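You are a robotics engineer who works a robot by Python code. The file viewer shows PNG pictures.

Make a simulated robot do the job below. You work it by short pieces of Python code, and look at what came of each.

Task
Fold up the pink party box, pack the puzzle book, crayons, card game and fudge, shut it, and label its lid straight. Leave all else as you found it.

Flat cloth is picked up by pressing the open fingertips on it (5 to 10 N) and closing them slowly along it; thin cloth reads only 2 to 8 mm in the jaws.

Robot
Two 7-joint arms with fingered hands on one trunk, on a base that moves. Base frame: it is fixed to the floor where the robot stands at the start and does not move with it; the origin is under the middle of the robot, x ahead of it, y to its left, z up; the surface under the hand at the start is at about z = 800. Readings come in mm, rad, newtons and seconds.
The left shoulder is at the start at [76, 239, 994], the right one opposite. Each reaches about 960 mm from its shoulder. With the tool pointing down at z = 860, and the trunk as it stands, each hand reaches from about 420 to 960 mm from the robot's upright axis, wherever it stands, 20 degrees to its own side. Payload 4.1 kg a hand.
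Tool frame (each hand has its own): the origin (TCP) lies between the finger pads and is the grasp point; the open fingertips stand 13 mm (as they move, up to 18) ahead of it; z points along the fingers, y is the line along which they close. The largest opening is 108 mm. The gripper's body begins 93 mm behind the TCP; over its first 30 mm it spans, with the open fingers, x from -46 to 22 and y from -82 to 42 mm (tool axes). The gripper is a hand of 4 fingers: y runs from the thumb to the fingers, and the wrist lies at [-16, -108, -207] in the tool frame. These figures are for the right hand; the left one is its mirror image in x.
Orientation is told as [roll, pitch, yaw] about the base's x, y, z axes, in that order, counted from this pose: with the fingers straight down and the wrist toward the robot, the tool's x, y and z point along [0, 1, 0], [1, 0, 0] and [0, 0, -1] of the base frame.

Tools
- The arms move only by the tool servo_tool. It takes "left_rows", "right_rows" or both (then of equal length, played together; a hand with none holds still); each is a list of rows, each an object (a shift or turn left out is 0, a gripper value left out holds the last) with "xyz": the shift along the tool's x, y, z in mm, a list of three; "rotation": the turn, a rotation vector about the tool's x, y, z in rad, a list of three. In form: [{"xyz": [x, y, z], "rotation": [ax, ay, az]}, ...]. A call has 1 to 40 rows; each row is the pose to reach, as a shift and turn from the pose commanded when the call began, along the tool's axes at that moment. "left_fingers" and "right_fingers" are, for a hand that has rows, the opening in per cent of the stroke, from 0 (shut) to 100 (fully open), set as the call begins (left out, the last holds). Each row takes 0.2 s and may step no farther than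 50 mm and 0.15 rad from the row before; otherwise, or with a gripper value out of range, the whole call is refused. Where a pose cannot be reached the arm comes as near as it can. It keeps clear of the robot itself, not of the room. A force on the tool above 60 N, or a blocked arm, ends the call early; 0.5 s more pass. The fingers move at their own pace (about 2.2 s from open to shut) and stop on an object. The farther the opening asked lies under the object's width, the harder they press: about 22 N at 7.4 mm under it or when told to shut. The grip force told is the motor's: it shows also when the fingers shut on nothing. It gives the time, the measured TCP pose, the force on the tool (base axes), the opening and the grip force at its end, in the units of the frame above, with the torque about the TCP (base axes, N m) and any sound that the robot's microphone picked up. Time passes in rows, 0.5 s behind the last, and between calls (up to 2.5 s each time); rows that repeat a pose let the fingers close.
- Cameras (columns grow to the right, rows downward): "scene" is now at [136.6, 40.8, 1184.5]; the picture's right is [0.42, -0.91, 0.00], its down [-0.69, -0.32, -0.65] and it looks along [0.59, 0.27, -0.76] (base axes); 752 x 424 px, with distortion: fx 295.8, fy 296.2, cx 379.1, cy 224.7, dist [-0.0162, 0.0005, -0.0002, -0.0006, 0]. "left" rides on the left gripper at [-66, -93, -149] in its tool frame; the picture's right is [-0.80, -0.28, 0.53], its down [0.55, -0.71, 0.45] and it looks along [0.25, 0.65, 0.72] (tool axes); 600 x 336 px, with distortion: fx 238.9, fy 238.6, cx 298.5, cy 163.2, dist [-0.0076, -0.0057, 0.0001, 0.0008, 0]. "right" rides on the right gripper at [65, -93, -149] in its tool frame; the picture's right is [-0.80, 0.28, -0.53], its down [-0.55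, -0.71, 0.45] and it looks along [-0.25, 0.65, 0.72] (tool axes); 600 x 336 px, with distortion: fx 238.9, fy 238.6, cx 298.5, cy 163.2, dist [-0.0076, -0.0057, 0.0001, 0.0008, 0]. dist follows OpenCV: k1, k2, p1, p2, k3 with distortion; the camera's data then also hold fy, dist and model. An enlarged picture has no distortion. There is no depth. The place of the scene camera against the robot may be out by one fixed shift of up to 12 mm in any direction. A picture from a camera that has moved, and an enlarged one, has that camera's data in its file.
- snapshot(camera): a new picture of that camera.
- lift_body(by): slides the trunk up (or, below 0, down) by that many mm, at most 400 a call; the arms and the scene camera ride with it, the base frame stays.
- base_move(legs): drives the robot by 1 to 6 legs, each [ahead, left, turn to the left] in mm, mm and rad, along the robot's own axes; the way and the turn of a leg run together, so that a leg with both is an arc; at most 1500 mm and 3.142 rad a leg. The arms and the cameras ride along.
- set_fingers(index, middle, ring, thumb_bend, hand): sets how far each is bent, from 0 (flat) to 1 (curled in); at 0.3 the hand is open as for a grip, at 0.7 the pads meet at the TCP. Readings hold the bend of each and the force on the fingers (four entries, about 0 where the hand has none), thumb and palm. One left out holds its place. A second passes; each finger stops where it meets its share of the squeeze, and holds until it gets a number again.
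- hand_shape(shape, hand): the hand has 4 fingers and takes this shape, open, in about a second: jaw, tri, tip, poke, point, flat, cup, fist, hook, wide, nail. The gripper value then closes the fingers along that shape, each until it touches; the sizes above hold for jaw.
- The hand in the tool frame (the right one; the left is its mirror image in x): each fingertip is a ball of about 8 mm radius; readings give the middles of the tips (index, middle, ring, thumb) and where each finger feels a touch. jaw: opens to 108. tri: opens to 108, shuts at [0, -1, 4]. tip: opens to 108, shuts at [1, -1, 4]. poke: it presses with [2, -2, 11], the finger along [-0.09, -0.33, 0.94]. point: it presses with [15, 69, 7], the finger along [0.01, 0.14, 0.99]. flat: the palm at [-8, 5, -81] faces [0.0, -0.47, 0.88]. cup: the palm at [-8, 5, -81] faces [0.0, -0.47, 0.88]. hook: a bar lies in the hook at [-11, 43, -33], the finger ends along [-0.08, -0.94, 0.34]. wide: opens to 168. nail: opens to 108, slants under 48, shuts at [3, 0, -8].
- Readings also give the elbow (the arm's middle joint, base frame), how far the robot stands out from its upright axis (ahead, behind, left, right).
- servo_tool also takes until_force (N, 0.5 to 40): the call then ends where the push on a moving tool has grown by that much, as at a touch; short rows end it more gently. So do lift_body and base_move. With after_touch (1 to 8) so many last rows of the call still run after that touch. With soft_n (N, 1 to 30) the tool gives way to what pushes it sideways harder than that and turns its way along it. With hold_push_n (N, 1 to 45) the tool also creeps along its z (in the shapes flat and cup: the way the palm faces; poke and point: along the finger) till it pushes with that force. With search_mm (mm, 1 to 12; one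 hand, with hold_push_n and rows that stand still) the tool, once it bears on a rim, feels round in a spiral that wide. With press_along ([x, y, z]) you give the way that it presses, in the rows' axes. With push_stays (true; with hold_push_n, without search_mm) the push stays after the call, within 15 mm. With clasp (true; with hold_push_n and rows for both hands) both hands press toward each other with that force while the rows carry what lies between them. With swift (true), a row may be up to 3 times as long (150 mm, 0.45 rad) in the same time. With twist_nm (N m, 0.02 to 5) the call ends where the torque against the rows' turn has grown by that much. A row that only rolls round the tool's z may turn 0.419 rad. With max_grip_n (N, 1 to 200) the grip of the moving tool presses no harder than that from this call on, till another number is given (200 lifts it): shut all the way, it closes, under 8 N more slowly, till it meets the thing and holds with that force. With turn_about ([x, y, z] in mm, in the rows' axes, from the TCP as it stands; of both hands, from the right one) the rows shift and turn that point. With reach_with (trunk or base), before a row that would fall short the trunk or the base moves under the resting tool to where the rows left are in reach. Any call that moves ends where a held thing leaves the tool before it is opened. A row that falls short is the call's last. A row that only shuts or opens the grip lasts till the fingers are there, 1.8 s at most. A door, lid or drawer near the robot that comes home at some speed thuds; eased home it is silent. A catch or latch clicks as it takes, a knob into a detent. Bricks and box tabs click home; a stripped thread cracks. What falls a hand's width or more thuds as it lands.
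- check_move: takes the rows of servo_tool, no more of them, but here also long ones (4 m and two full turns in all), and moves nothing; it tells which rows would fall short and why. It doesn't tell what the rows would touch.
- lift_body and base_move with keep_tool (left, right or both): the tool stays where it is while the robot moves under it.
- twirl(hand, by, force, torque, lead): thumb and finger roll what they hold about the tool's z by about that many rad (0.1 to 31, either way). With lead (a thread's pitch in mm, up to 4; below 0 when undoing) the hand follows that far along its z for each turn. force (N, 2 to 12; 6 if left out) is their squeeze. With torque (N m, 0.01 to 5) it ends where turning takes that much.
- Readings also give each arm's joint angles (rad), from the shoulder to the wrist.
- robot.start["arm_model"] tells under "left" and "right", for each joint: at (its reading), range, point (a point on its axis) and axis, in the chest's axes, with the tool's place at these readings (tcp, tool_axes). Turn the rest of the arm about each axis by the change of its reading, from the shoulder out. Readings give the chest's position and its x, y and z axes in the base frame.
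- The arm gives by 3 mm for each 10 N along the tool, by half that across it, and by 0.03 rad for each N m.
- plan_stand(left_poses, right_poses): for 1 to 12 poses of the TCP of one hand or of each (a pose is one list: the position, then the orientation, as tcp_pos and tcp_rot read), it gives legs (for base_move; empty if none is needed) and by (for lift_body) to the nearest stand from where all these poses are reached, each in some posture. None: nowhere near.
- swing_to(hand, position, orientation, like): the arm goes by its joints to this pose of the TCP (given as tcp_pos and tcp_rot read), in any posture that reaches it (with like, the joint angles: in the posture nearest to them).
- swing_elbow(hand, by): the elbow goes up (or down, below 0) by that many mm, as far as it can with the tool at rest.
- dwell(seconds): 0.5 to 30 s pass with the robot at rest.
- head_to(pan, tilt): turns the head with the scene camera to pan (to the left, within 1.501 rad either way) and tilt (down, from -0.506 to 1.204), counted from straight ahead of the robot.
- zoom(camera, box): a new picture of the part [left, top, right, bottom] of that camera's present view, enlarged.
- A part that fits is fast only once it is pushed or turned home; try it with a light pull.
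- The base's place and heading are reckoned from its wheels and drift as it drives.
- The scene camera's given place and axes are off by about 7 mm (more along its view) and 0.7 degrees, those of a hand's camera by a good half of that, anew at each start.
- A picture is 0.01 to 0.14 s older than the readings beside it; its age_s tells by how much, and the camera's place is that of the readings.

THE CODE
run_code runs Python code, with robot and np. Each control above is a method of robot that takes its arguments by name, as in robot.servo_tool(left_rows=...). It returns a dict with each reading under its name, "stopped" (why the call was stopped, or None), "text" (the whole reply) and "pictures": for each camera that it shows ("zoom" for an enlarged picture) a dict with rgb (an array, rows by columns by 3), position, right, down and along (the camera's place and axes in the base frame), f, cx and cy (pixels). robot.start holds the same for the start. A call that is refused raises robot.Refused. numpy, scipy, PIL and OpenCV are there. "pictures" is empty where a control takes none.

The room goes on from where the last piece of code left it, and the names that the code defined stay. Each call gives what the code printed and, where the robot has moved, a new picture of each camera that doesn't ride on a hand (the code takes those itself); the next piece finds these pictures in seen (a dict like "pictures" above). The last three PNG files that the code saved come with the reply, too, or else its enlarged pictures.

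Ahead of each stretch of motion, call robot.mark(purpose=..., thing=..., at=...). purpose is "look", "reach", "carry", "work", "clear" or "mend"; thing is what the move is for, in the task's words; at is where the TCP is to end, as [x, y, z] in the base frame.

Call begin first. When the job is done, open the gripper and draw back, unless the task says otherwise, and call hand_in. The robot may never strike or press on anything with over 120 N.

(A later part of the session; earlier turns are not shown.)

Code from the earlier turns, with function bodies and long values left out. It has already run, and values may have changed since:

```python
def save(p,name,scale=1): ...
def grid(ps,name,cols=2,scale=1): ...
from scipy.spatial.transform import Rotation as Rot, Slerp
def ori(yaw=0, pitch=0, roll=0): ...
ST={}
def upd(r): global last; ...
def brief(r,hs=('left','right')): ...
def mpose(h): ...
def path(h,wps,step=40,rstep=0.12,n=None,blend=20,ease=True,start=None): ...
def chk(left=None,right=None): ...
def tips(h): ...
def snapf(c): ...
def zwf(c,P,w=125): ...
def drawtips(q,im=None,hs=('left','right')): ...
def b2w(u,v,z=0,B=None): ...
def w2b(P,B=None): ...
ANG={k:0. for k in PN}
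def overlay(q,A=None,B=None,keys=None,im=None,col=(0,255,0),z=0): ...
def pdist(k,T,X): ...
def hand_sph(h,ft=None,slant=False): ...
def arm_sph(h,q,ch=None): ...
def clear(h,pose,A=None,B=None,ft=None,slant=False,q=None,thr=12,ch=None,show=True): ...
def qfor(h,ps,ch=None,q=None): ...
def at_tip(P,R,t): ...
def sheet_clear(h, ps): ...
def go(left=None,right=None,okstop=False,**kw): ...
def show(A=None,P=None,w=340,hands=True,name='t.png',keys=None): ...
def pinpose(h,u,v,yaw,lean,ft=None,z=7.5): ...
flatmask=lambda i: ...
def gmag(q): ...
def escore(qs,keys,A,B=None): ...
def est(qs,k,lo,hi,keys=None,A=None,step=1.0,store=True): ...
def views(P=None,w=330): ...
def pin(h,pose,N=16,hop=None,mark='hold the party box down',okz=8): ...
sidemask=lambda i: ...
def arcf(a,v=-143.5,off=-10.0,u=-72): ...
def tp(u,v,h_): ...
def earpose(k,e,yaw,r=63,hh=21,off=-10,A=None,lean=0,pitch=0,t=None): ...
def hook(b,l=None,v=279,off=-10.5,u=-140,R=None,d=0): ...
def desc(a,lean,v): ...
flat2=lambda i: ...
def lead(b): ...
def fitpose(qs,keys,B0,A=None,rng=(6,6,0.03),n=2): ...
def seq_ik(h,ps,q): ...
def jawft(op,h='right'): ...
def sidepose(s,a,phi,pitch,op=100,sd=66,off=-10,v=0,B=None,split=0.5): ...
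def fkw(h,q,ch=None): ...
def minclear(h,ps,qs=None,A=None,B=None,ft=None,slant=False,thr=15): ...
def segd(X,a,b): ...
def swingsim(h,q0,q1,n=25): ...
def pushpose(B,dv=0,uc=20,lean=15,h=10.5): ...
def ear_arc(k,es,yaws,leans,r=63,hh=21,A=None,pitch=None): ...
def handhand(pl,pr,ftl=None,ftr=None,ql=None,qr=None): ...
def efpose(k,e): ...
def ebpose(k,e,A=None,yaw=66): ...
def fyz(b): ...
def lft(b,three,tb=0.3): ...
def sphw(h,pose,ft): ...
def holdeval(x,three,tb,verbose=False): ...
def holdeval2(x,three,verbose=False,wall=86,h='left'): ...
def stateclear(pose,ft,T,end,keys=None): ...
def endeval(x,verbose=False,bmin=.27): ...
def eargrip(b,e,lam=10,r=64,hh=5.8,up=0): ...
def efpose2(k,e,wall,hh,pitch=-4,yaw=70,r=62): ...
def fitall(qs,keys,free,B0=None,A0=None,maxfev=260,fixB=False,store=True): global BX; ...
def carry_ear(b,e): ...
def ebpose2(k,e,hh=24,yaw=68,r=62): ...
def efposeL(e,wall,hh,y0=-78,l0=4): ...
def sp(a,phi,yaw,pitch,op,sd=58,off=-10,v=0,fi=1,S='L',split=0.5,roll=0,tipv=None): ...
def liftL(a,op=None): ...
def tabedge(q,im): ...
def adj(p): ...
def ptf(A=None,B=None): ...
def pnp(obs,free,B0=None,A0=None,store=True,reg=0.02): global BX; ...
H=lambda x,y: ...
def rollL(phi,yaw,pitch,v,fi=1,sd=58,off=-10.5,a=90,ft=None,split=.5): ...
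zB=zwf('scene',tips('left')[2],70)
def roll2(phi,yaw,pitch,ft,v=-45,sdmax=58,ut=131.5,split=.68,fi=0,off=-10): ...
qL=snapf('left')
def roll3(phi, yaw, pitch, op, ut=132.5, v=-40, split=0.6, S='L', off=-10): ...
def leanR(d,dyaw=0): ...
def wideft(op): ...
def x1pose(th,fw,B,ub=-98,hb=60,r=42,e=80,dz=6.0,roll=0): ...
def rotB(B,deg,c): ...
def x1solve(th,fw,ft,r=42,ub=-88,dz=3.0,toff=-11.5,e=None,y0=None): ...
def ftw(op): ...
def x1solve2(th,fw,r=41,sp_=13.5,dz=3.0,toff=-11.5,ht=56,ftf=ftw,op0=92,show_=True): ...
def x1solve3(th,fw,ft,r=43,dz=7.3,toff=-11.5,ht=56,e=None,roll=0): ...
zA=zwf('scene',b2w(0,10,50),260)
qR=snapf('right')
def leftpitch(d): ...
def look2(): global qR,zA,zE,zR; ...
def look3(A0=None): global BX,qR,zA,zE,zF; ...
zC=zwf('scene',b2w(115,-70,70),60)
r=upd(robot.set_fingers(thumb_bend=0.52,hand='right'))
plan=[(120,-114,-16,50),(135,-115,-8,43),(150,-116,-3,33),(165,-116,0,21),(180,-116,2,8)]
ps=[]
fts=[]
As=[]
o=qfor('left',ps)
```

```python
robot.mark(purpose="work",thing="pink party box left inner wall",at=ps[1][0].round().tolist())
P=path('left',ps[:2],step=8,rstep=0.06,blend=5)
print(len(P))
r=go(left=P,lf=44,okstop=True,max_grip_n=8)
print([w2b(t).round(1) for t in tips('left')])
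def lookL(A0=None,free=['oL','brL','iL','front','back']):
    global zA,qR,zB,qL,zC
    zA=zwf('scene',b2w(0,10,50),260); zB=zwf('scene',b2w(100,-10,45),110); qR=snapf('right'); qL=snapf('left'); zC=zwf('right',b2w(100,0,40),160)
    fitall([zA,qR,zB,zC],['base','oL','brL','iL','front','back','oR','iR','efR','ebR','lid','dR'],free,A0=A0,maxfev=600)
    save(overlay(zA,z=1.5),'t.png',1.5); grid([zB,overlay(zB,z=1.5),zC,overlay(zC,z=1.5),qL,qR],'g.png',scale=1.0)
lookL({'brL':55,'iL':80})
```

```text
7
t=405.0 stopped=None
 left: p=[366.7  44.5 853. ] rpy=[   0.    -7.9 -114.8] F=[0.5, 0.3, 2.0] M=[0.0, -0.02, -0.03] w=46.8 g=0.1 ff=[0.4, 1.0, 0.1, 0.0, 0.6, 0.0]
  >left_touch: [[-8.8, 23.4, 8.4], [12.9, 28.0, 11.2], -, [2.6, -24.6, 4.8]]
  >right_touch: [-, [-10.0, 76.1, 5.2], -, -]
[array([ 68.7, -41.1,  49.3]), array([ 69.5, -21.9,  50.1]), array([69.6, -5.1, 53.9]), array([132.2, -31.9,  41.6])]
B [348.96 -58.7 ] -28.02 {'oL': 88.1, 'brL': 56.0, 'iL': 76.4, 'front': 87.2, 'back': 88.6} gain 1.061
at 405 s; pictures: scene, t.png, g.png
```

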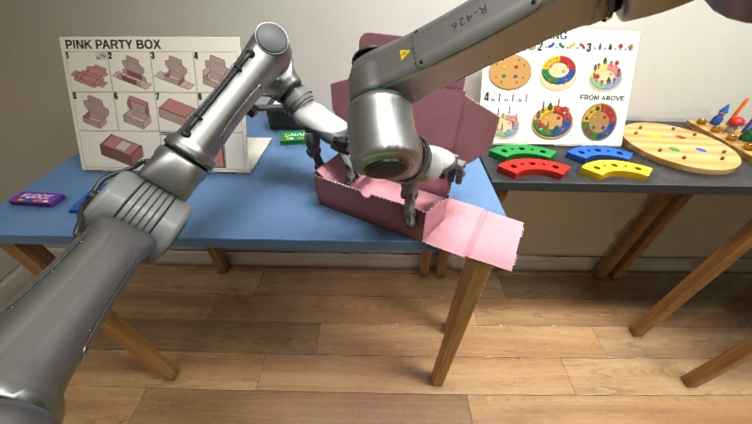

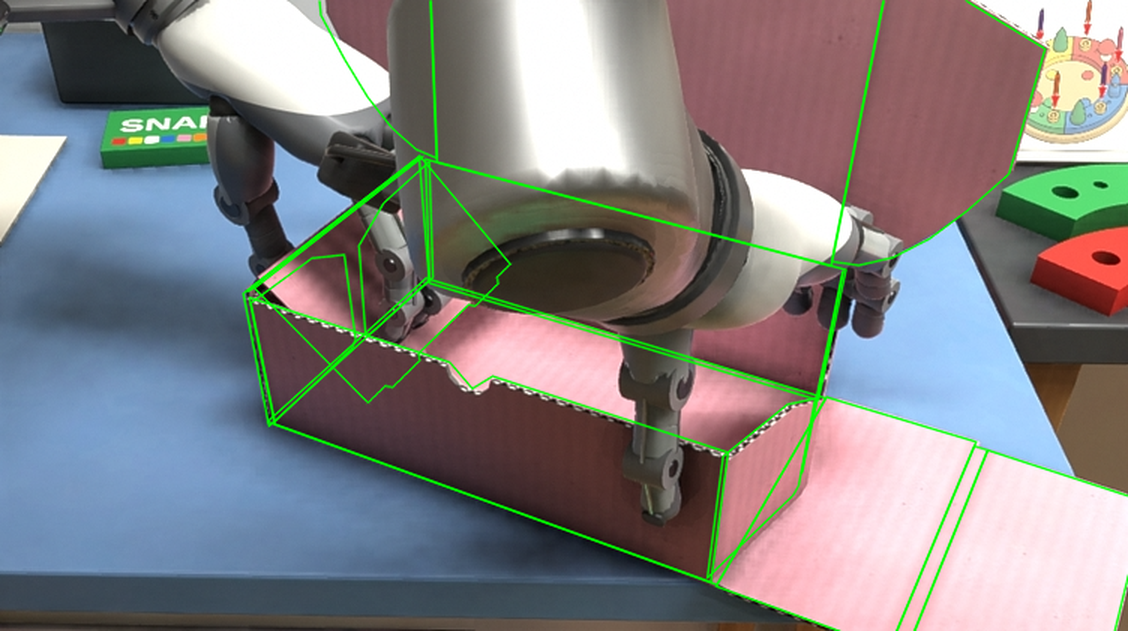

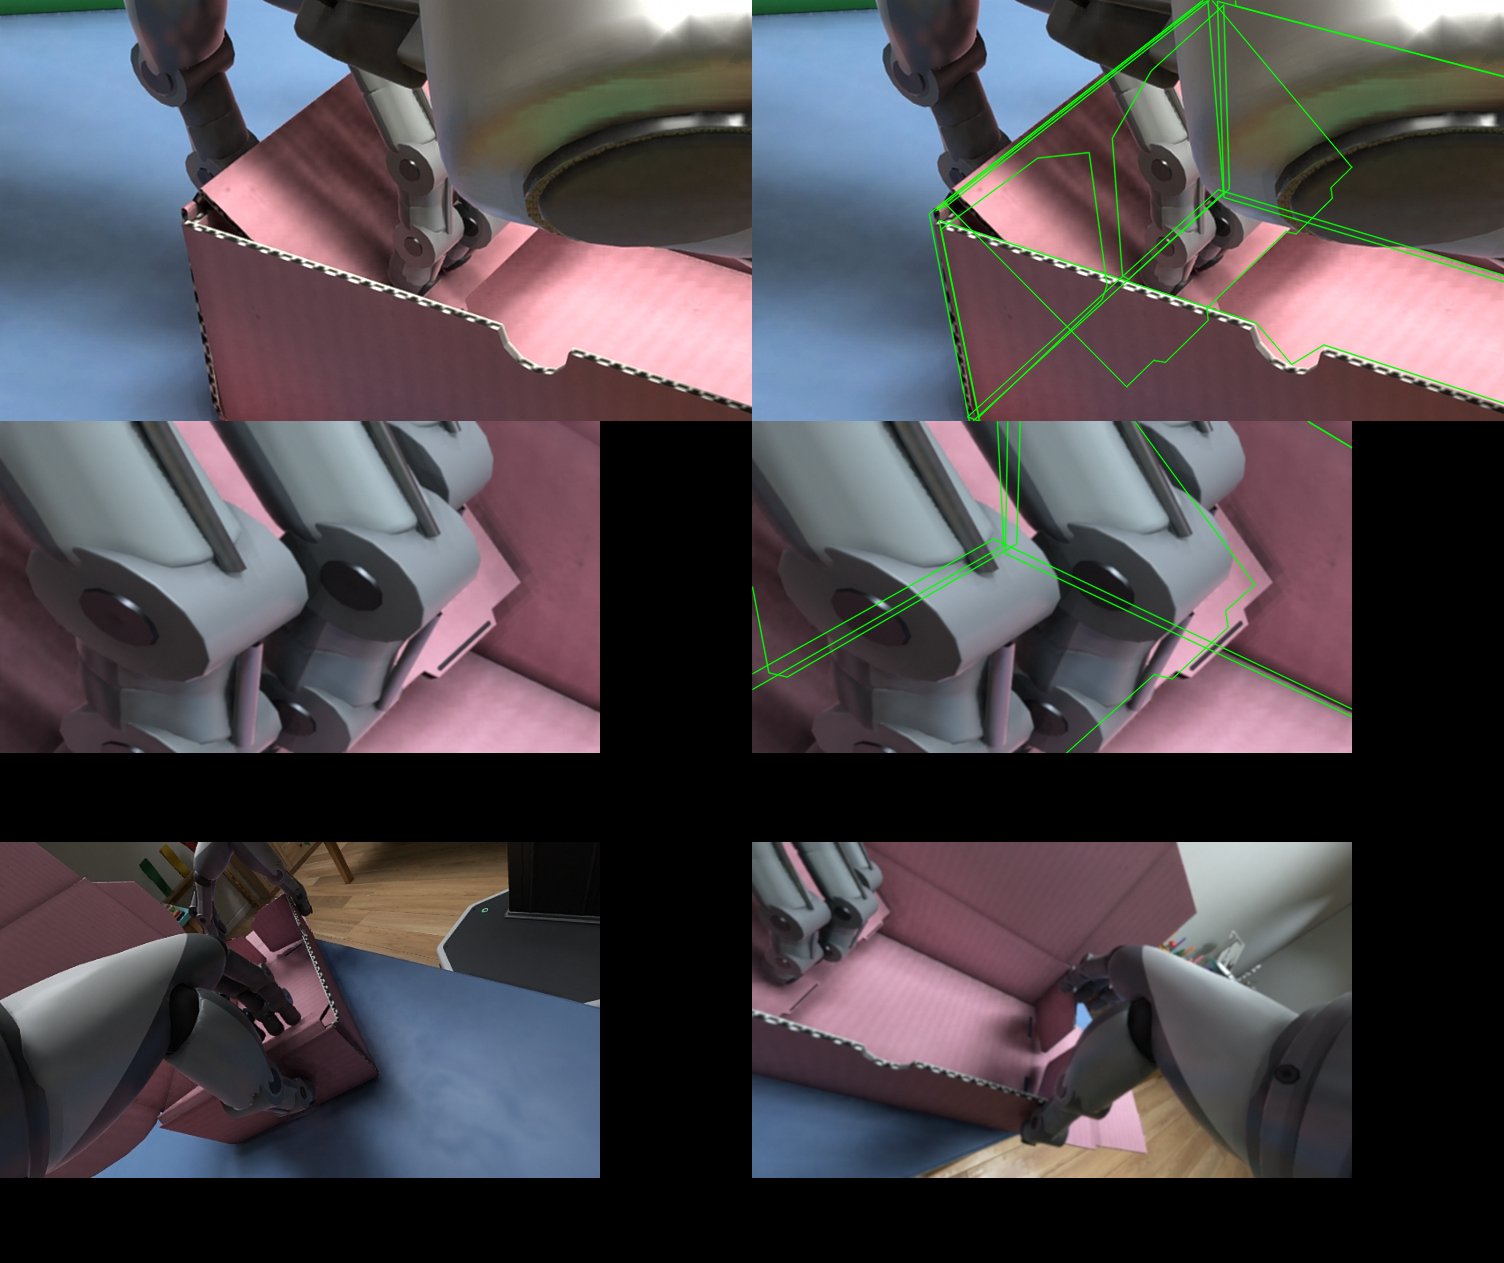

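```python
plan=[(150,-116,-3,33),(165,-117,0,21),(180,-117.5,1,8)]
ps=[roll3(phi,yaw,pitch,op,ut=131.5,split=.45)[0] for phi,yaw,pitch,op in plan[:2]]
ps.append((b2w(117.5,-30,40),ori(-117.5,1)))
print([p[0].round(1) for p in ps],[w2b(p[0]).round(1) for p in ps])
P=path('left',ps,step=4.5,rstep=0.06,blend=4); print(len(P))
t=chk(left=P)
if 'short' not in t or 'no row' in t.lower() or 'all' in t.lower():
    robot.mark(purpose="work",thing="pink party box left inner wall",at=ps[-1][0].round().tolist())
    r=go(left=P+[P[-1]]*3,lf=0,okstop=True,max_grip_n=14)
    print([w2b(t).round(1) for t in tips('left')]); print(r['text'][-600:])
    lookL({'brL':70,'iL':108},free=['oL','front','back'])
```

```text
[array([370.3,  49.4, 843.6]), array([373.7,  54.5, 841.6]), array([377.7,  59.1, 843.5])] [array([105.4, -31.9,  40.1]), array([111.6, -31.3,  38.1]), array([117.5, -30. ,  40. ])]
7
every row is in reach
left fingertips at the last pose, as now bent (base frame): [[356.0, 37.0, 838.0], [372.0, 28.0, 838.0], [387.0, 19.0, 842.0], [396.0, 87.0, 839.0]]
t=408.2 stopped=None
 left: p=[378.7  59.8 841.6] rpy=[   0.2    1.  -117.4] F=[0.2, 0.1, 0.9] M=[-0.02, -0.01, 0.02] w=19.5 g=13.7 ff=[5.6, 2.2, 0.0, 0.1, 7.7, 0.0]
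  >left_mean force: [-0.25, -0.8, 0.05]
  >left_touch: [[-8.3, 9.2, 4.3], [8.9, 9.5, 3.9], -, [-0.9, -5.2, 2.1]]
  >right_mean force: [-0.24, 0.45, 2.01]
  >right_touch: [-, [-9.0, 78.0, 4.9], -, -]
[array([103.6, -37.3,  34.2]), array([102.7, -19.3,  34.4]), array([100.9,  -2.2,  38.5]), array([131.2, -30. ,  36.5])]
 [-10.0, 73.4, -3.1], [-26.7, 73.9, -5.9], [-5.4, -54.3, 3.2]]
right_touch: [-, [-9.0, 78.0, 4.9], -, -]
right_joint angles: [2.155, 0.628, -1.925, 1.805, -1.731, 1.487, -0.92]
right_elbow: [82.3, -312.7, 1234.9]
left joints allow a turn about the tool's z of: [0.698, -1.92]
trunk travel left (down, up): [-497.0, 443.0]
robot x, y, heading: [-318.7, -50.7, -0.003]
stands out: [818.0, 289.0, 426.0, 332.0]
chest position: [-314.2, -49.0, 990.3]
chest axes: [[1.0, -0.0047, -0.0048], [0.0047, 1.0, -0.0005], [0.0048, 0.0005, 1.0]]
head pan, tilt: [-0.002, 0.721]
stops so far: 1, the hardest at 63 N
B [349.98 -57.74] -28.11 {'oL': 87.7, 'front': 87.0, 'back': 88.5} gain 1.069
at 408 s; pictures: scene, t.png, g.png
```

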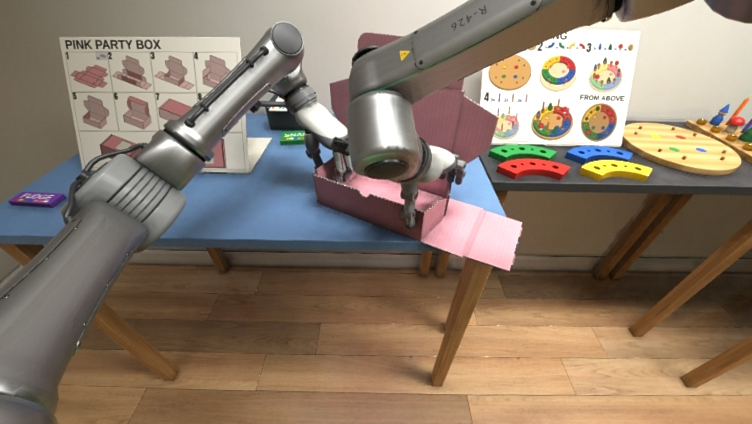

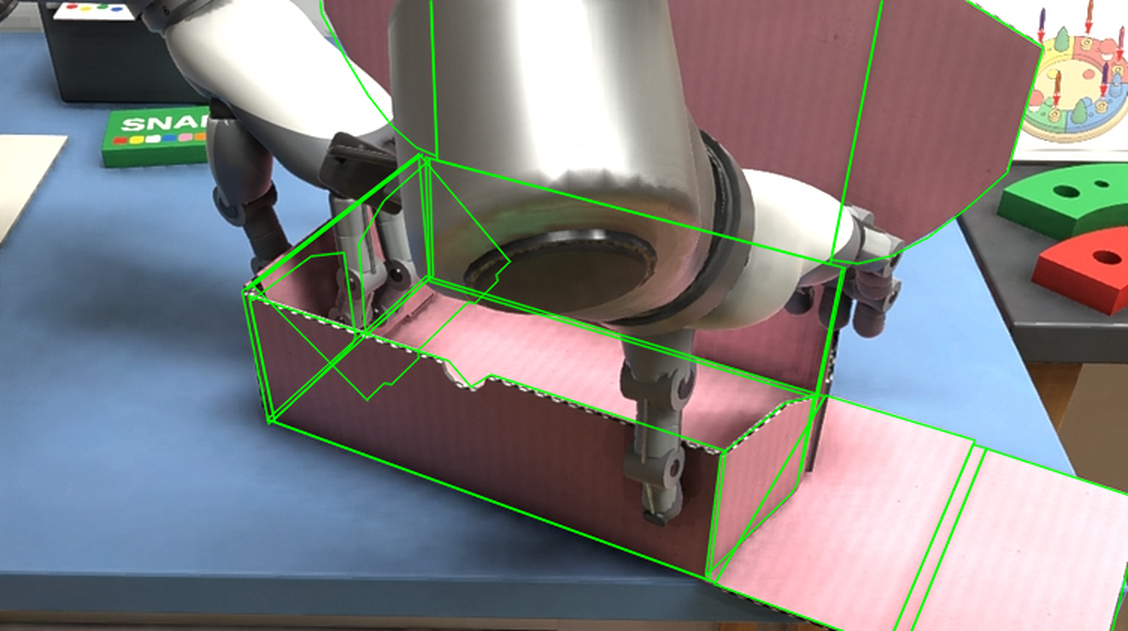

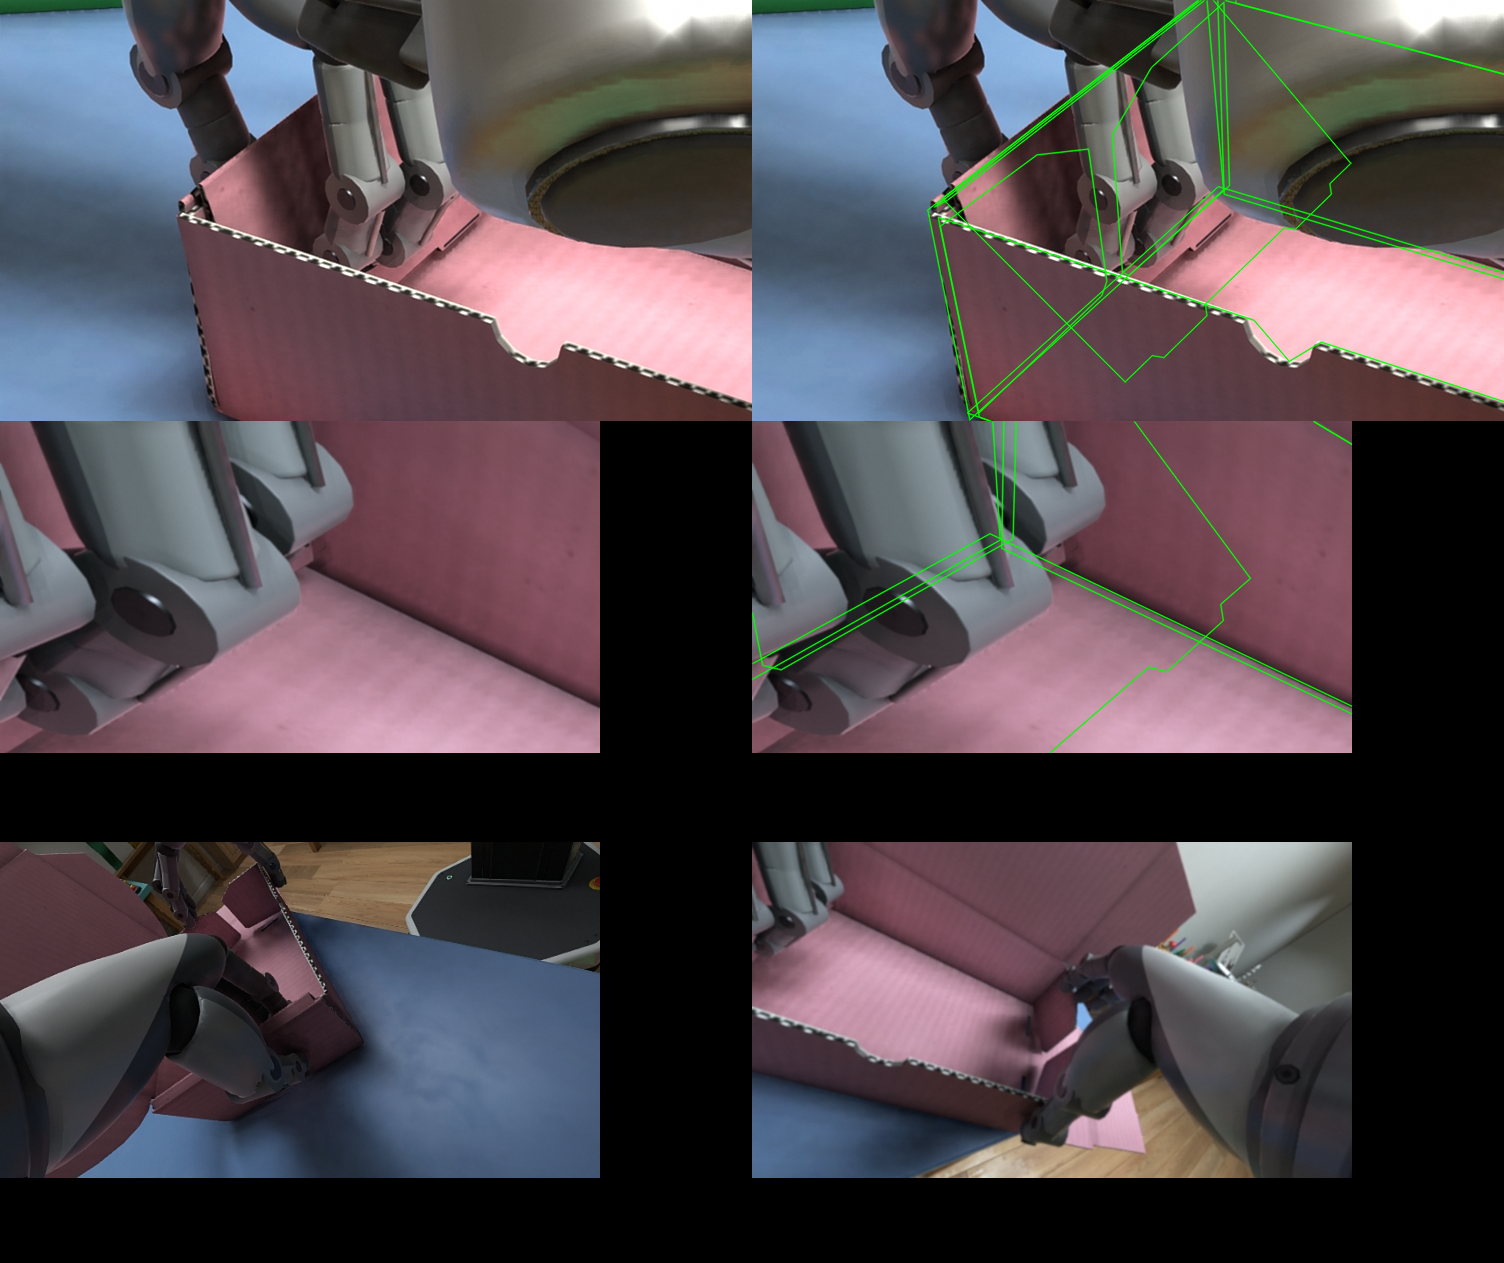

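```python
z1=zwf('scene',b2w(117,-72,75),62); z2=zwf('scene',b2w(108,40,5),62); z3=zwf('left',b2w(117,-70,75),100); z4=zwf('left',b2w(120,70,70),100); z5=zwf('scene',tips('right')[1]-[0,0,20],70)
A={'brL':35,'iL':140,'oL':88}
grid([z1,overlay(z1,A=A,keys=['oL','brL','iL','front','efL']),z2,overlay(z2,A=A,keys=['iL','base'],z=1.5)],'g.png'); grid([z3,z4,z5,drawtips(z5,overlay(z5,z=0,keys=['ebR']),['right'])],'t.png')
```

```text
at 408 s; pictures: g.png, t.png
```

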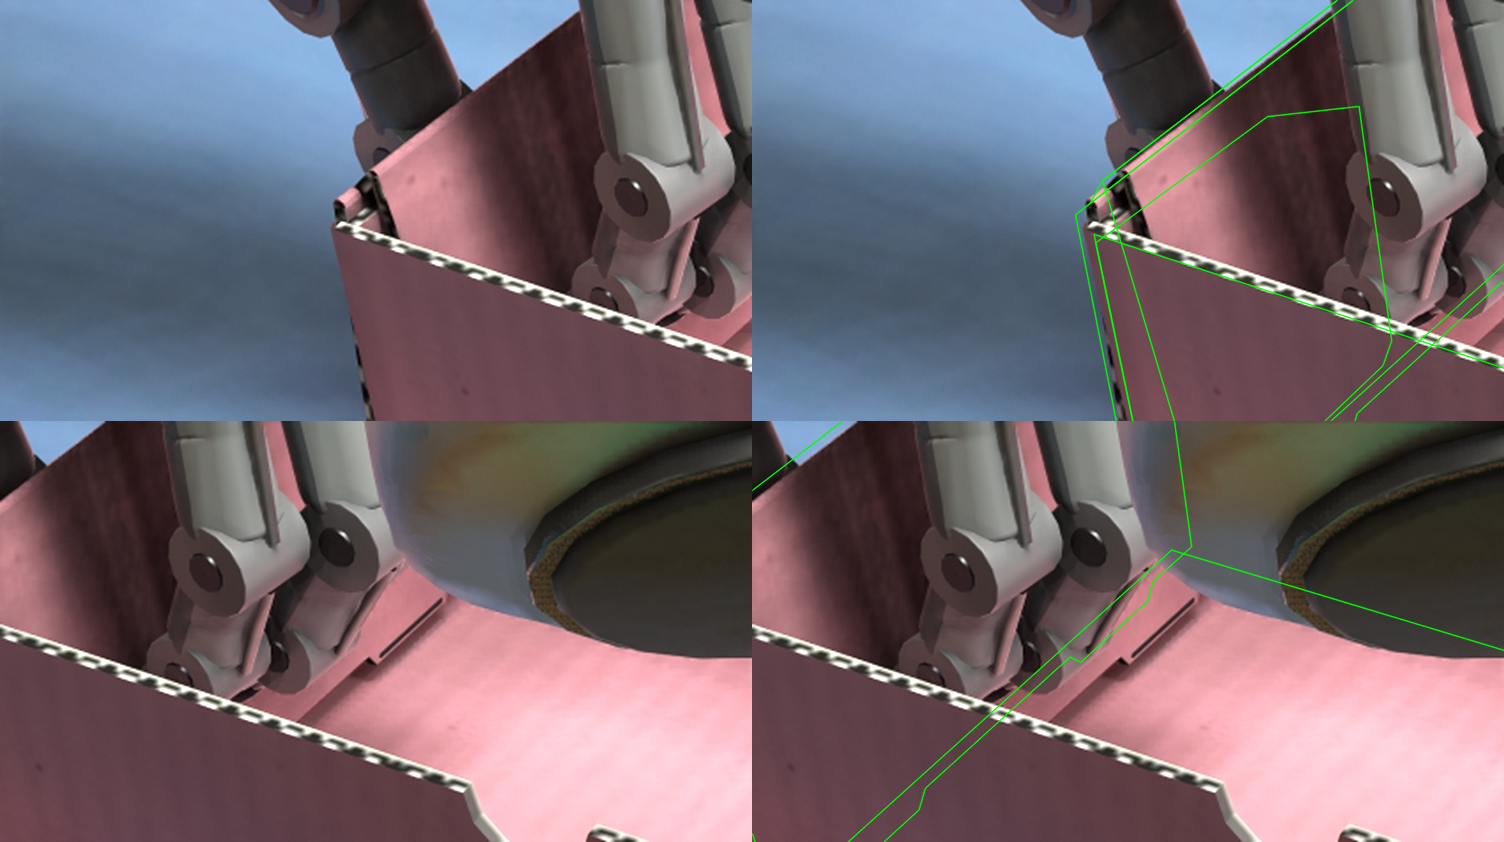

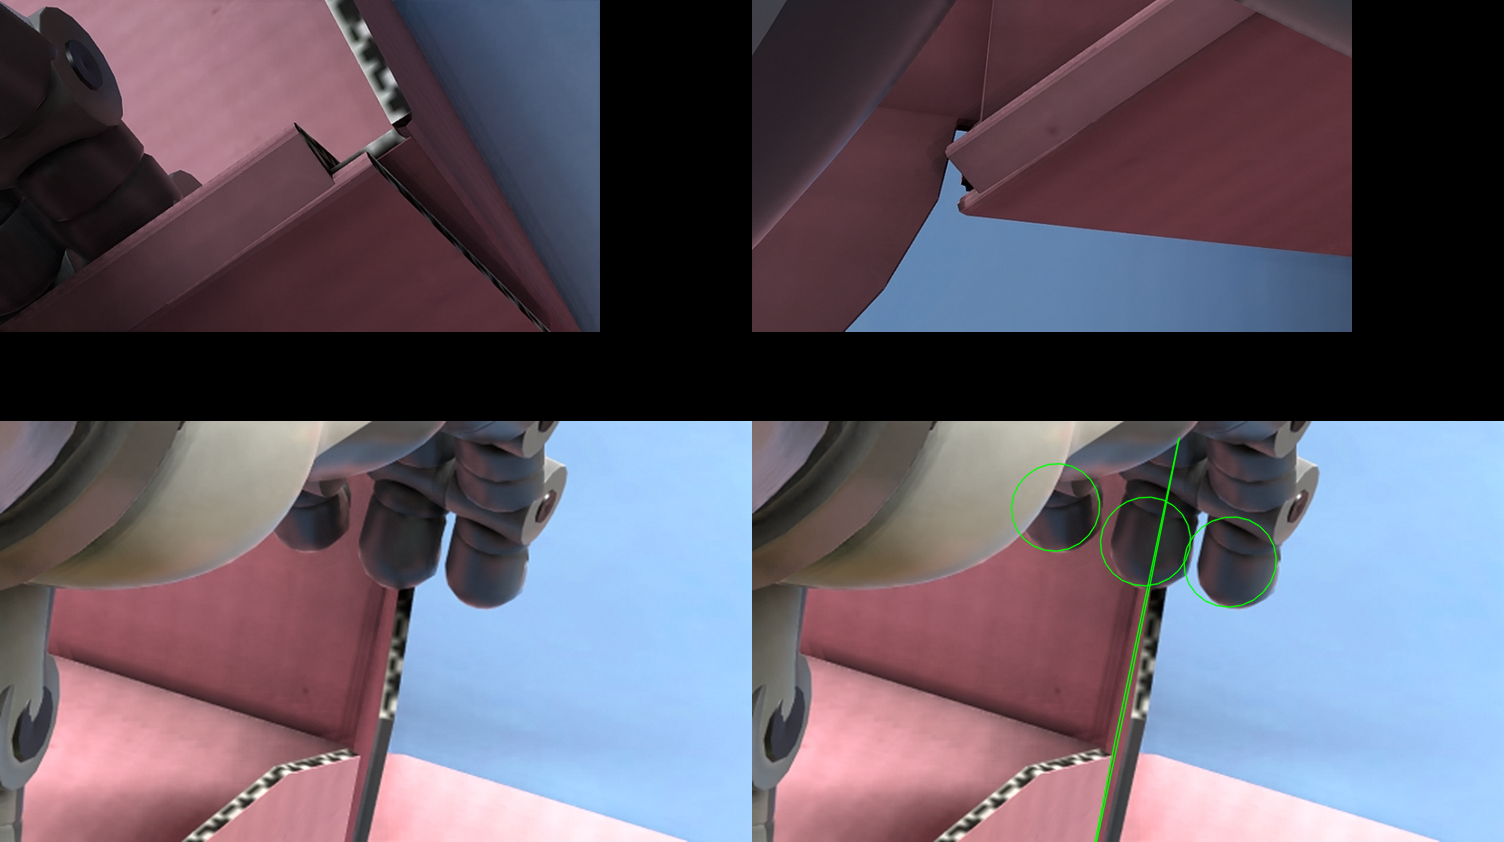

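```python
ANG.update({'oL':89.5,'brL':45,'iL':126,'ebR':74})
pl=mpose('left'); ql=np.array(ST['left_joint angles'])
LS=[(pl[0]+pl[1]@a,r,n) for a,r,n in hand_sph('left')]+arm_sph('left',ql); LX=np.array([s[0] for s in LS]); Lr=np.array([s[1] for s in LS])
POKE=np.array([[2.7,0.6,3.5],[-10,-2,-45],[-28,-2,-45],[-5,-25,-30]])
FS=jawft(0)
T=ptf()
def evalp(ft,v,yaw,pitch,roll,ti=0):
    p,R=at_tip(b2w(116,v,85),ori(yaw,pitch,roll),ft[ti]); S=hand_sph('right',ft)
    X=p+np.array([s[0] for s in S])@R.T; r=np.array([s[1] for s in S]); nm=np.array([s[2] for s in S])
    dh=(np.linalg.norm(X[:,None]-LX[None],axis=2)-r[:,None]-Lr[None]).min()
    m=~np.char.startswith(nm,'index'); db=min((pdist(k,T,X)-r)[m if k in('oL','brL','iL','efL','ebL') else slice(None)].min() for k in('front','back','lid','dL','tuck','oL','brL','iL','efR'))
    return dh,db,(p,R)
for name,ft in(('jaw',FS),('poke',POKE)):
    res=[]
    for v in(-66,-60,25,35,45,55):
        for yaw in range(-30,71,15):
            for pitch in(-10,-20,-30,-40):
                for roll in(-20,0,20):
                    dh,db,P_=evalp(ft,v,yaw,pitch,roll); res.append((round(min(dh,db+6),1),round(dh,1),round(db,1),v,yaw,pitch,roll))
    res.sort(reverse=True); print(name); [print('  ',x) for x in res[:14]]
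```

```text
jaw
   (np.float64(2.9), np.float64(4.6), np.float64(-3.1), 35, 15, -30, 20)
   (np.float64(2.1), np.float64(2.1), np.float64(0.8), 35, 15, -40, 20)
   (np.float64(0.2), np.float64(1.4), np.float64(-5.8), -66, 0, -40, -20)
   (np.float64(-0.0), np.float64(-0.0), np.float64(-4.9), -60, -30, -30, 20)
   (np.float64(-0.3), np.float64(-0.3), np.float64(1.0), 45, 0, -40, 20)
   (np.float64(-0.5), np.float64(-0.5), np.float64(-6.1), 45, 30, -40, 0)
   (np.float64(-0.6), np.float64(-0.6), np.float64(-0.3), 45, 0, -30, 20)
   (np.float64(-0.6), np.float64(-0.6), np.float64(-2.8), 35, 45, -30, 0)
   (np.float64(-0.6), np.float64(-0.6), np.float64(-5.1), 25, 30, -40, 20)
   (np.float64(-0.8), np.float64(-0.8), np.float64(0.9), 35, 30, -20, 0)
   (np.float64(-1.0), np.float64(-1.0), np.float64(-4.4), -60, -30, -20, 20)
   (np.float64(-1.0), np.float64(-1.0), np.float64(-4.4), -66, 0, -30, -20)
   (np.float64(-1.2), np.float64(6.1), np.float64(-7.2), 45, 30, -30, 0)
   (np.float64(-1.3), np.float64(1.1), np.float64(-7.3), -66, -15, -30, 0)
poke
   (np.float64(1.5), np.float64(1.5), np.float64(7.9), -66, 0, -40, -20)
   (np.float64(1.3), np.float64(1.3), np.float64(7.9), -66, -30, -40, 20)
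   (np.float64(1.2), np.float64(1.2), np.float64(-3.9), 35, 45, -20, 0)
   (np.float64(0.8), np.float64(0.8), np.float64(-2.4), 35, 30, -20, 0)
   (np.float64(0.5), np.float64(0.5), np.float64(-1.9), 35, 15, -40, 20)
   (np.float64(-0.6), np.float64(3.1), np.float64(-6.6), 45, 45, -40, 0)
   (np.float64(-0.8), np.float64(-0.8), np.float64(7.9), -66, -15, -40, 0)
   (np.float64(-0.9), np.float64(-0.9), np.float64(-3.5), 45, 0, -40, 20)
   (np.float64(-1.0), np.float64(1.3), np.float64(-7.0), 55, 15, -40, 0)
   (np.float64(-1.3), np.float64(-1.3), np.float64(-2.6), 45, 30, -40, 0)
   (np.float64(-1.4), np.float64(3.9), np.float64(-7.4), 35, 15, -30, 20)
   (np.float64(-1.6), np.float64(5.1), np.float64(-7.6), 45, 30, -30, 0)
   (np.float64(-2.3), np.float64(-2.3), np.float64(-7.0), 35, 30, -10, 0)
   (np.float64(-2.7), np.float64(-2.7), np.float64(7.9), -66, 15, -40, -20)
at 408 s; pictures: none, as the robot has not moved
```

```python
def leftlean(a,dv=0):
    p,R=pl; ax=b2w(1,0,0)-b2w(0,0,0); c=tips('left')[[0,3]].mean(0); Q=Rot.from_rotvec(-ax*np.radians(a)).as_matrix()
    return (c+Q@(p-c)+(b2w(0,dv,0)-b2w(0,0,0)),Q@R)
for a in(0,15,25,35):
    P_=leftlean(a); k=qfor('left',path('left',[P_],n=6))[-1]
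    print(a,w2b(P_[0]+P_[1]@[0,0,-100]).round(),k[0].round(2),round(k[1],3),round(k[3],2),k[2].round()); clear('left',P_,q=k[0],thr=10)
    LS=[(P_[0]+P_[1]@a_,r,n) for a_,r,n in hand_sph('left')]+arm_sph('left',k[0]); LX=np.array([s[0] for s in LS]); Lr=np.array([s[1] for s in LS])
    for name,ft in(('jaw',FS),('poke',POKE)):
        res=[]
        for v in(15,25,35,45,55):
            for yaw in range(-15,61,15):
                for pitch in(-10,-20,-30):
                    for roll in(-15,0,15):
                        dh,db,Pr=evalp(ft,v,yaw,pitch,roll); res.append((round(float(min(dh,db+6)),1),round(float(dh),1),round(float(db),1),v,yaw,pitch,roll,Pr))
        res.sort(key=lambda x:-x[0]); 
        for x in res[:3]: print('    ',name,x[:7],handhand(P_,x[7],None,ft,k[0]),clear('right',x[7],ft=ft,show=False)[:4])
```

```text
0 [116. -30. 138.] [ 1.29  0.57 -0.62  1.17  1.78 -1.81 -1.15] 0.001 0.17 [141. 285. 956.]
    [(-3.1, 'iL', 'index_tip'), (-2.2, 'iL', 'middle_tip'), (-1.1, 'oL', 'thumb_tip'), (0.2, 'iL', 'ring_tip'), (0.6, 'oL', 'thumb'), (3.2, 'brL', 'thumb'), (3.4, 'efL', 'thumb_tip'), (4.6, 'efL', 'index_tip'), (4.6, 'iL', 'middle')]
     jaw (1.2, 1.2, 2.5, 35, 15, -30, 15) (1.2, 'ring', 'thumb') [(-5.1, 'brL', 'index_tip'), (-5.1, 'iL', 'index_tip'), (1.0, 'oL', 'index_tip'), (2.5, 'iL', 'middle_tip')]
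     jaw (-0.6, -0.6, -2.8, 35, 45, -30, 0) (-0.6, 'palm', 'index') [(-5.1, 'brL', 'index_tip'), (-5.1, 'iL', 'index_tip'), (-2.8, 'lid', 'palm'), (-2.0, 'brL', 'middle_tip')]
     jaw (-0.7, 8.8, -6.7, 45, 15, -30, 15) (8.8, 'ring', 'thumb') [(-6.7, 'lid', 'ring'), (-6.0, 'lid', 'ring_tip'), (-5.6, 'lid', 'palm'), (-5.1, 'brL', 'index_tip')]
     poke (1.2, 1.2, -3.9, 35, 45, -20, 0) (1.2, 'palm', 'index') [(-5.1, 'brL', 'index_tip'), (-5.1, 'iL', 'index_tip'), (-3.9, 'lid', 'palm'), (-1.9, 'dL', 'ring')]
     poke (0.8, 0.8, -2.4, 35, 30, -20, 0) (0.8, 'ring', 'thumb') [(-5.1, 'brL', 'index_tip'), (-5.1, 'iL', 'index_tip'), (-2.4, 'dL', 'ring'), (-1.9, 'lid', 'ring')]
     poke (0.7, 0.7, -4.1, 35, 15, -30, 15) (0.7, 'ring', 'thumb_tip') [(-5.1, 'brL', 'index_tip'), (-5.1, 'iL', 'index_tip'), (-4.1, 'lid', 'ring'), (1.0, 'oL', 'index_tip')]
15 [116. -57. 136.] [ 1.15  0.67 -0.55  1.47  1.72 -1.62 -1.18] 0.002 0.36 [117. 335. 921.]
    [(-3.3, 'iL', 'index_tip'), (-1.6, 'iL', 'middle_tip'), (-1.1, 'oL', 'thumb_tip'), (0.6, 'oL', 'thumb'), (1.5, 'iL', 'ring_tip'), (3.3, 'brL', 'thumb'), (3.4, 'efL', 'thumb_tip'), (4.6, 'efL', 'index_tip'), (5.1, 'iL', 'middle')]
     jaw (8.9, 11.4, 2.9, 25, 15, -20, 15) (11.4, 'ring', 'thumb') [(-5.1, 'brL', 'index_tip'), (-5.1, 'iL', 'index_tip'), (1.0, 'oL', 'index_tip'), (2.9, 'iL', 'middle_tip')]
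     jaw (8.5, 17.0, 2.5, 35, 15, -30, 15) (17.0, 'ring', 'thumb') [(-5.1, 'brL', 'index_tip'), (-5.1, 'iL', 'index_tip'), (1.0, 'oL', 'index_tip'), (2.5, 'iL', 'middle_tip')]
     jaw (8.2, 10.4, 2.2, 35, 45, -20, -15) (10.4, 'palm', 'palm') [(-5.1, 'brL', 'index_tip'), (-5.1, 'iL', 'index_tip'), (1.0, 'oL', 'index_tip'), (2.2, 'brL', 'middle_tip')]
     poke (14.6, 14.6, 10.7, 25, 45, -30, 0) (14.6, 'palm', 'index') [(-5.1, 'brL', 'index_tip'), (-5.1, 'iL', 'index_tip'), (1.0, 'oL', 'index_tip'), (5.1, 'ebL', 'index_tip')]
     poke (13.9, 13.9, 10.8, 15, 45, -10, 0) (13.9, 'palm', 'thumb') [(-5.1, 'brL', 'index_tip'), (-5.1, 'iL', 'index_tip'), (1.0, 'oL', 'index_tip'), (9.3, 'ebL', 'index_tip')]
     poke (12.7, 12.7, 9.2, 15, 60, -10, 0) (12.7, 'palm', 'index') [(-5.1, 'brL', 'index_tip'), (-5.1, 'iL', 'index_tip'), (1.0, 'oL', 'index_tip'), (9.2, 'dL', 'palm')]
25 [116. -74. 130.] [ 1.06  0.71 -0.5   1.62  1.66 -1.49 -1.22] 0.0 0.48 [ 98. 360. 897.]
    [(-3.4, 'iL', 'index_tip'), (-1.2, 'iL', 'middle_tip'), (-1.1, 'oL', 'thumb_tip'), (0.7, 'oL', 'thumb'), (2.3, 'iL', 'ring_tip'), (3.3, 'efL', 'thumb_tip'), (3.8, 'brL', 'thumb'), (4.6, 'efL', 'index_tip'), (5.2, 'efL', 'middle_tip')]
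     jaw (11.9, 14.1, 5.9, 35, 0, -10, 0) (14.1, 'fore', 'cam') [(-5.1, 'brL', 'index_tip'), (-5.1, 'iL', 'index_tip'), (1.0, 'oL', 'index_tip'), (3.4, 'ebL', 'index_tip')]
     jaw (11.5, 17.2, 5.5, 25, 15, -10, 0) (17.2, 'palm', 'thumb') [(-5.1, 'brL', 'index_tip'), (-5.1, 'iL', 'index_tip'), (1.0, 'oL', 'index_tip'), (5.1, 'ebL', 'index_tip')]
     jaw (11.5, 11.9, 5.5, 25, 15, -20, 0) (11.9, 'ring', 'thumb') [(-5.1, 'brL', 'index_tip'), (-5.1, 'iL', 'index_tip'), (1.0, 'oL', 'index_tip'), (5.1, 'ebL', 'index_tip')]
     poke (21.1, 21.1, 16.1, 15, 45, -20, 0) (21.1, 'ring', 'thumb_tip') [(-5.1, 'brL', 'index_tip'), (-5.1, 'iL', 'index_tip'), (1.0, 'oL', 'index_tip'), (9.3, 'ebL', 'index_tip')]
     poke (20.3, 20.3, 17.5, 25, 45, -10, -15) (20.3, 'palm', 'palm') [(-5.1, 'brL', 'index_tip'), (-5.1, 'iL', 'index_tip'), (1.0, 'oL', 'index_tip'), (5.1, 'ebL', 'index_tip')]
     poke (19.5, 19.5, 22.6, 25, 60, -10, -15) (19.5, 'palm', 'palm') [(-5.1, 'brL', 'index_tip'), (-5.1, 'iL', 'index_tip'), (1.0, 'oL', 'index_tip'), (5.1, 'ebL', 'index_tip')]
35 [116. -90. 122.] [ 0.96  0.74 -0.45  1.75  1.6  -1.37 -1.28] 0.0 0.61 [ 76. 380. 872.]
    [(-3.4, 'iL', 'index_tip'), (-2.1, 'front', 'index'), (-1.1, 'oL', 'thumb_tip'), (-0.8, 'iL', 'middle_tip'), (0.7, 'oL', 'thumb'), (3.1, 'iL', 'ring_tip'), (3.3, 'efL', 'thumb_tip'), (4.6, 'efL', 'index_tip'), (4.9, 'brL', 'thumb')]
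     jaw (13.8, 17.2, 7.8, 35, 15, -20, -15) (17.2, 'palm', 'thumb') [(-5.1, 'brL', 'index_tip'), (-5.1, 'iL', 'index_tip'), (1.0, 'oL', 'index_tip'), (3.4, 'ebL', 'index_tip')]
     jaw (13.7, 18.8, 7.7, 25, 15, -10, -15) (18.8, 'palm', 'thumb') [(-5.1, 'brL', 'index_tip'), (-5.1, 'iL', 'index_tip'), (1.0, 'oL', 'index_tip'), (5.1, 'ebL', 'index_tip')]
     jaw (13.7, 20.9, 7.7, 35, 15, -10, -15) (20.9, 'wrist', 'cam') [(-5.1, 'brL', 'index_tip'), (-5.1, 'iL', 'index_tip'), (1.0, 'oL', 'index_tip'), (3.4, 'ebL', 'index_tip')]
     poke (29.1, 32.0, 23.1, 25, 60, -30, -15) (32.0, 'ring_tip', 'index_tip') [(-5.1, 'brL', 'index_tip'), (-5.1, 'iL', 'index_tip'), (1.0, 'oL', 'index_tip'), (5.1, 'ebL', 'index_tip')]
     poke (28.8, 32.0, 22.8, 25, 60, -20, -15) (32.0, 'ring_tip', 'index_tip') [(-5.1, 'brL', 'index_tip'), (-5.1, 'iL', 'index_tip'), (1.0, 'oL', 'index_tip'), (5.1, 'ebL', 'index_tip')]
     poke (28.6, 32.0, 22.6, 25, 60, -10, -15) (32.0, 'ring_tip', 'index_tip') [(-5.1, 'brL', 'index_tip'), (-5.1, 'iL', 'index_tip'), (1.0, 'oL', 'index_tip'), (5.1, 'ebL', 'index_tip')]
at 408 s; pictures: none, as the robot has not moved
```

```python
PL25=leftlean(25); pathL=[leftlean(a) for a in (4,9,14.5,20,23.5,25)]
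kL=qfor('left',pathL)[-1]
pr=mpose('right'); up=(pr[0]-pr[1]@[0,0,62]+b2w(0,-4,0)-b2w(0,0,0),pr[1])
print('up tips',[w2b(up[0]+up[1]@np.array(t)).round() for t in ST['right_fingertips']])
for yaw,pitch,v in((45,-20,20),(35,-20,22),(30,-20,25)):
    tgt=at_tip(b2w(114.5,v,105),ori(yaw,pitch),POKE[0]); mid=at_tip(b2w(20,0,135),ori(yaw-30,-18),POKE[0])
    P=path('right',[up,mid,tgt],n=16); o=qfor('right',P)
    fin=at_tip(b2w(114.5,v,85),ori(yaw,pitch),POKE[0])
    print(yaw,[k[0].round(2) for k in o[-1:]],max(k[1] for k in o),min(k[3] for k in o),o[-1][2].round())
    print('  hh',min(handhand(PL25,p,None,POKE,kL[0],k[0]) for p,k in zip(P+[fin],o+[o[-1]])))
    minclear('right',P[3:]+[fin],qs=[k[0] for k in o[3:]]+[o[-1][0]],ft=POKE,thr=25)
chk(left=pathL)
```

```text
up tips [array([-103.,   21.,  139.]), array([-122.,   17.,  139.]), array([-138.,   13.,  142.]), array([ -92., -104.,  108.])]
45 [array([ 1.8 ,  0.69, -1.66,  1.28, -1.36,  0.41, -2.93])] 0.0008850590106166346 0.04241678468836518 [ 129. -374. 1126.]
  hh (25.4, 'ring', 'index_tip')
   right [(-17.5, 'tuck', 'fore', 12), (-17.5, 'tuck', 'wr', 12), (-4.6, 'brL', 'index_tip', 13), (-4.6, 'iL', 'index_tip', 13), (1.8, 'oL', 'index_tip', 13), (7.3, 'ebL', 'index_tip', 13), (11.1, 'lid', 'palm', 13), (12.1, 'lid', 'fore', 12), (12.1, 'lid', 'wr', 12), (12.4, 'brL', 'index', 13)]
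35 [array([ 1.93,  0.66, -1.77,  1.34, -1.68,  0.44, -2.39])] 0.0004594044554200416 0.44915610068420087 [ 119. -349. 1167.]
  hh (21.9, 'ring', 'thumb_tip')
   right [(-4.6, 'brL', 'index_tip', 13), (-4.6, 'iL', 'index_tip', 13), (1.8, 'oL', 'index_tip', 13), (6.4, 'ebL', 'index_tip', 13), (10.5, 'dL', 'ring', 13), (11.0, 'lid', 'ring', 13), (12.4, 'brL', 'index', 13), (12.4, 'iL', 'index', 13), (14.4, 'lid', 'palm', 13), (17.6, 'oL', 'index', 13)]
30 [array([ 1.96,  0.64, -1.78,  1.35, -1.81,  0.51, -2.19])] 0.00026469163046880347 0.45183638665843295 [ 117. -338. 1176.]
  hh (21.8, 'ring', 'thumb_tip')
   right [(-4.6, 'brL', 'index_tip', 13), (-4.6, 'iL', 'index_tip', 13), (1.8, 'oL', 'index_tip', 13), (5.2, 'ebL', 'index_tip', 13), (7.6, 'dL', 'ring', 13), (7.7, 'lid', 'ring', 13), (12.4, 'brL', 'index', 13), (12.4, 'iL', 'index', 13), (14.3, 'lid', 'palm', 13), (17.6, 'oL', 'index', 13)]
every row is in reach
left fingertips at the last pose, as now bent (base frame): [[364.0, 50.0, 838.0], [378.0, 41.0, 845.0], [389.0, 33.0, 856.0], [383.0, 71.0, 842.0]]
at 408 s; pictures: scene
```

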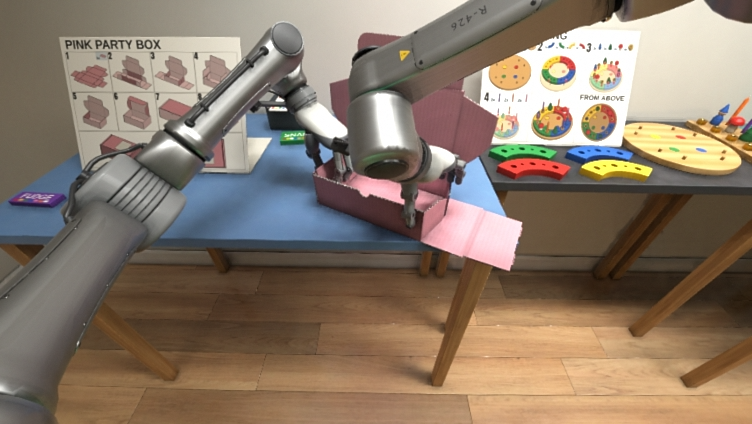

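```python
robot.mark(purpose="work",thing="pink party box left inner wall",at=PL25[0].round().tolist())
r=go(left=pathL,okstop=True,max_grip_n=10)
print([w2b(t).round(1) for t in tips('left')])
zA=zwf('scene',b2w(0,10,50),260); zB=zwf('scene',b2w(100,-10,45),110); qR=snapf('right')
fitall([zA,qR,zB],['base','oL','front','back','oR','iR','efR','lid','dR'],['front','back','base'],maxfev=400,store=False)
grid([overlay(zA,z=1.5),overlay(zB,z=1.5),overlay(qR,z=1.5),snapf('left')],'g.png')
```

```text
t=410.7 stopped=None
 left: p=[376.2  60.1 844.5] rpy=[  25.     0.6 -117.2] F=[-0.2, 0.9, 0.4] M=[-0.03, -0.02, 0.03] w=15.7 g=10.0 ff=[4.4, 0.8, 0.0, 0.1, 6.3, 0.1]
  >left_touch: [[-10.1, 7.9, 3.9], [8.4, 7.3, 2.7], -, [0.0, -7.7, 3.3]]
  >right_touch: [-, [-10.1, 76.4, 5.2], -, -]
[array([102.7, -38.8,  33.9]), array([103.9, -22.5,  44.1]), array([98.6, -7.9, 52.8]), array([130.8, -31.7,  38.9])]
B [350.79 -57.47] -28.06 {'front': 85.3, 'back': 88.8, 'base': 0.4} gain 1.036
at 411 s; pictures: scene, g.png
```

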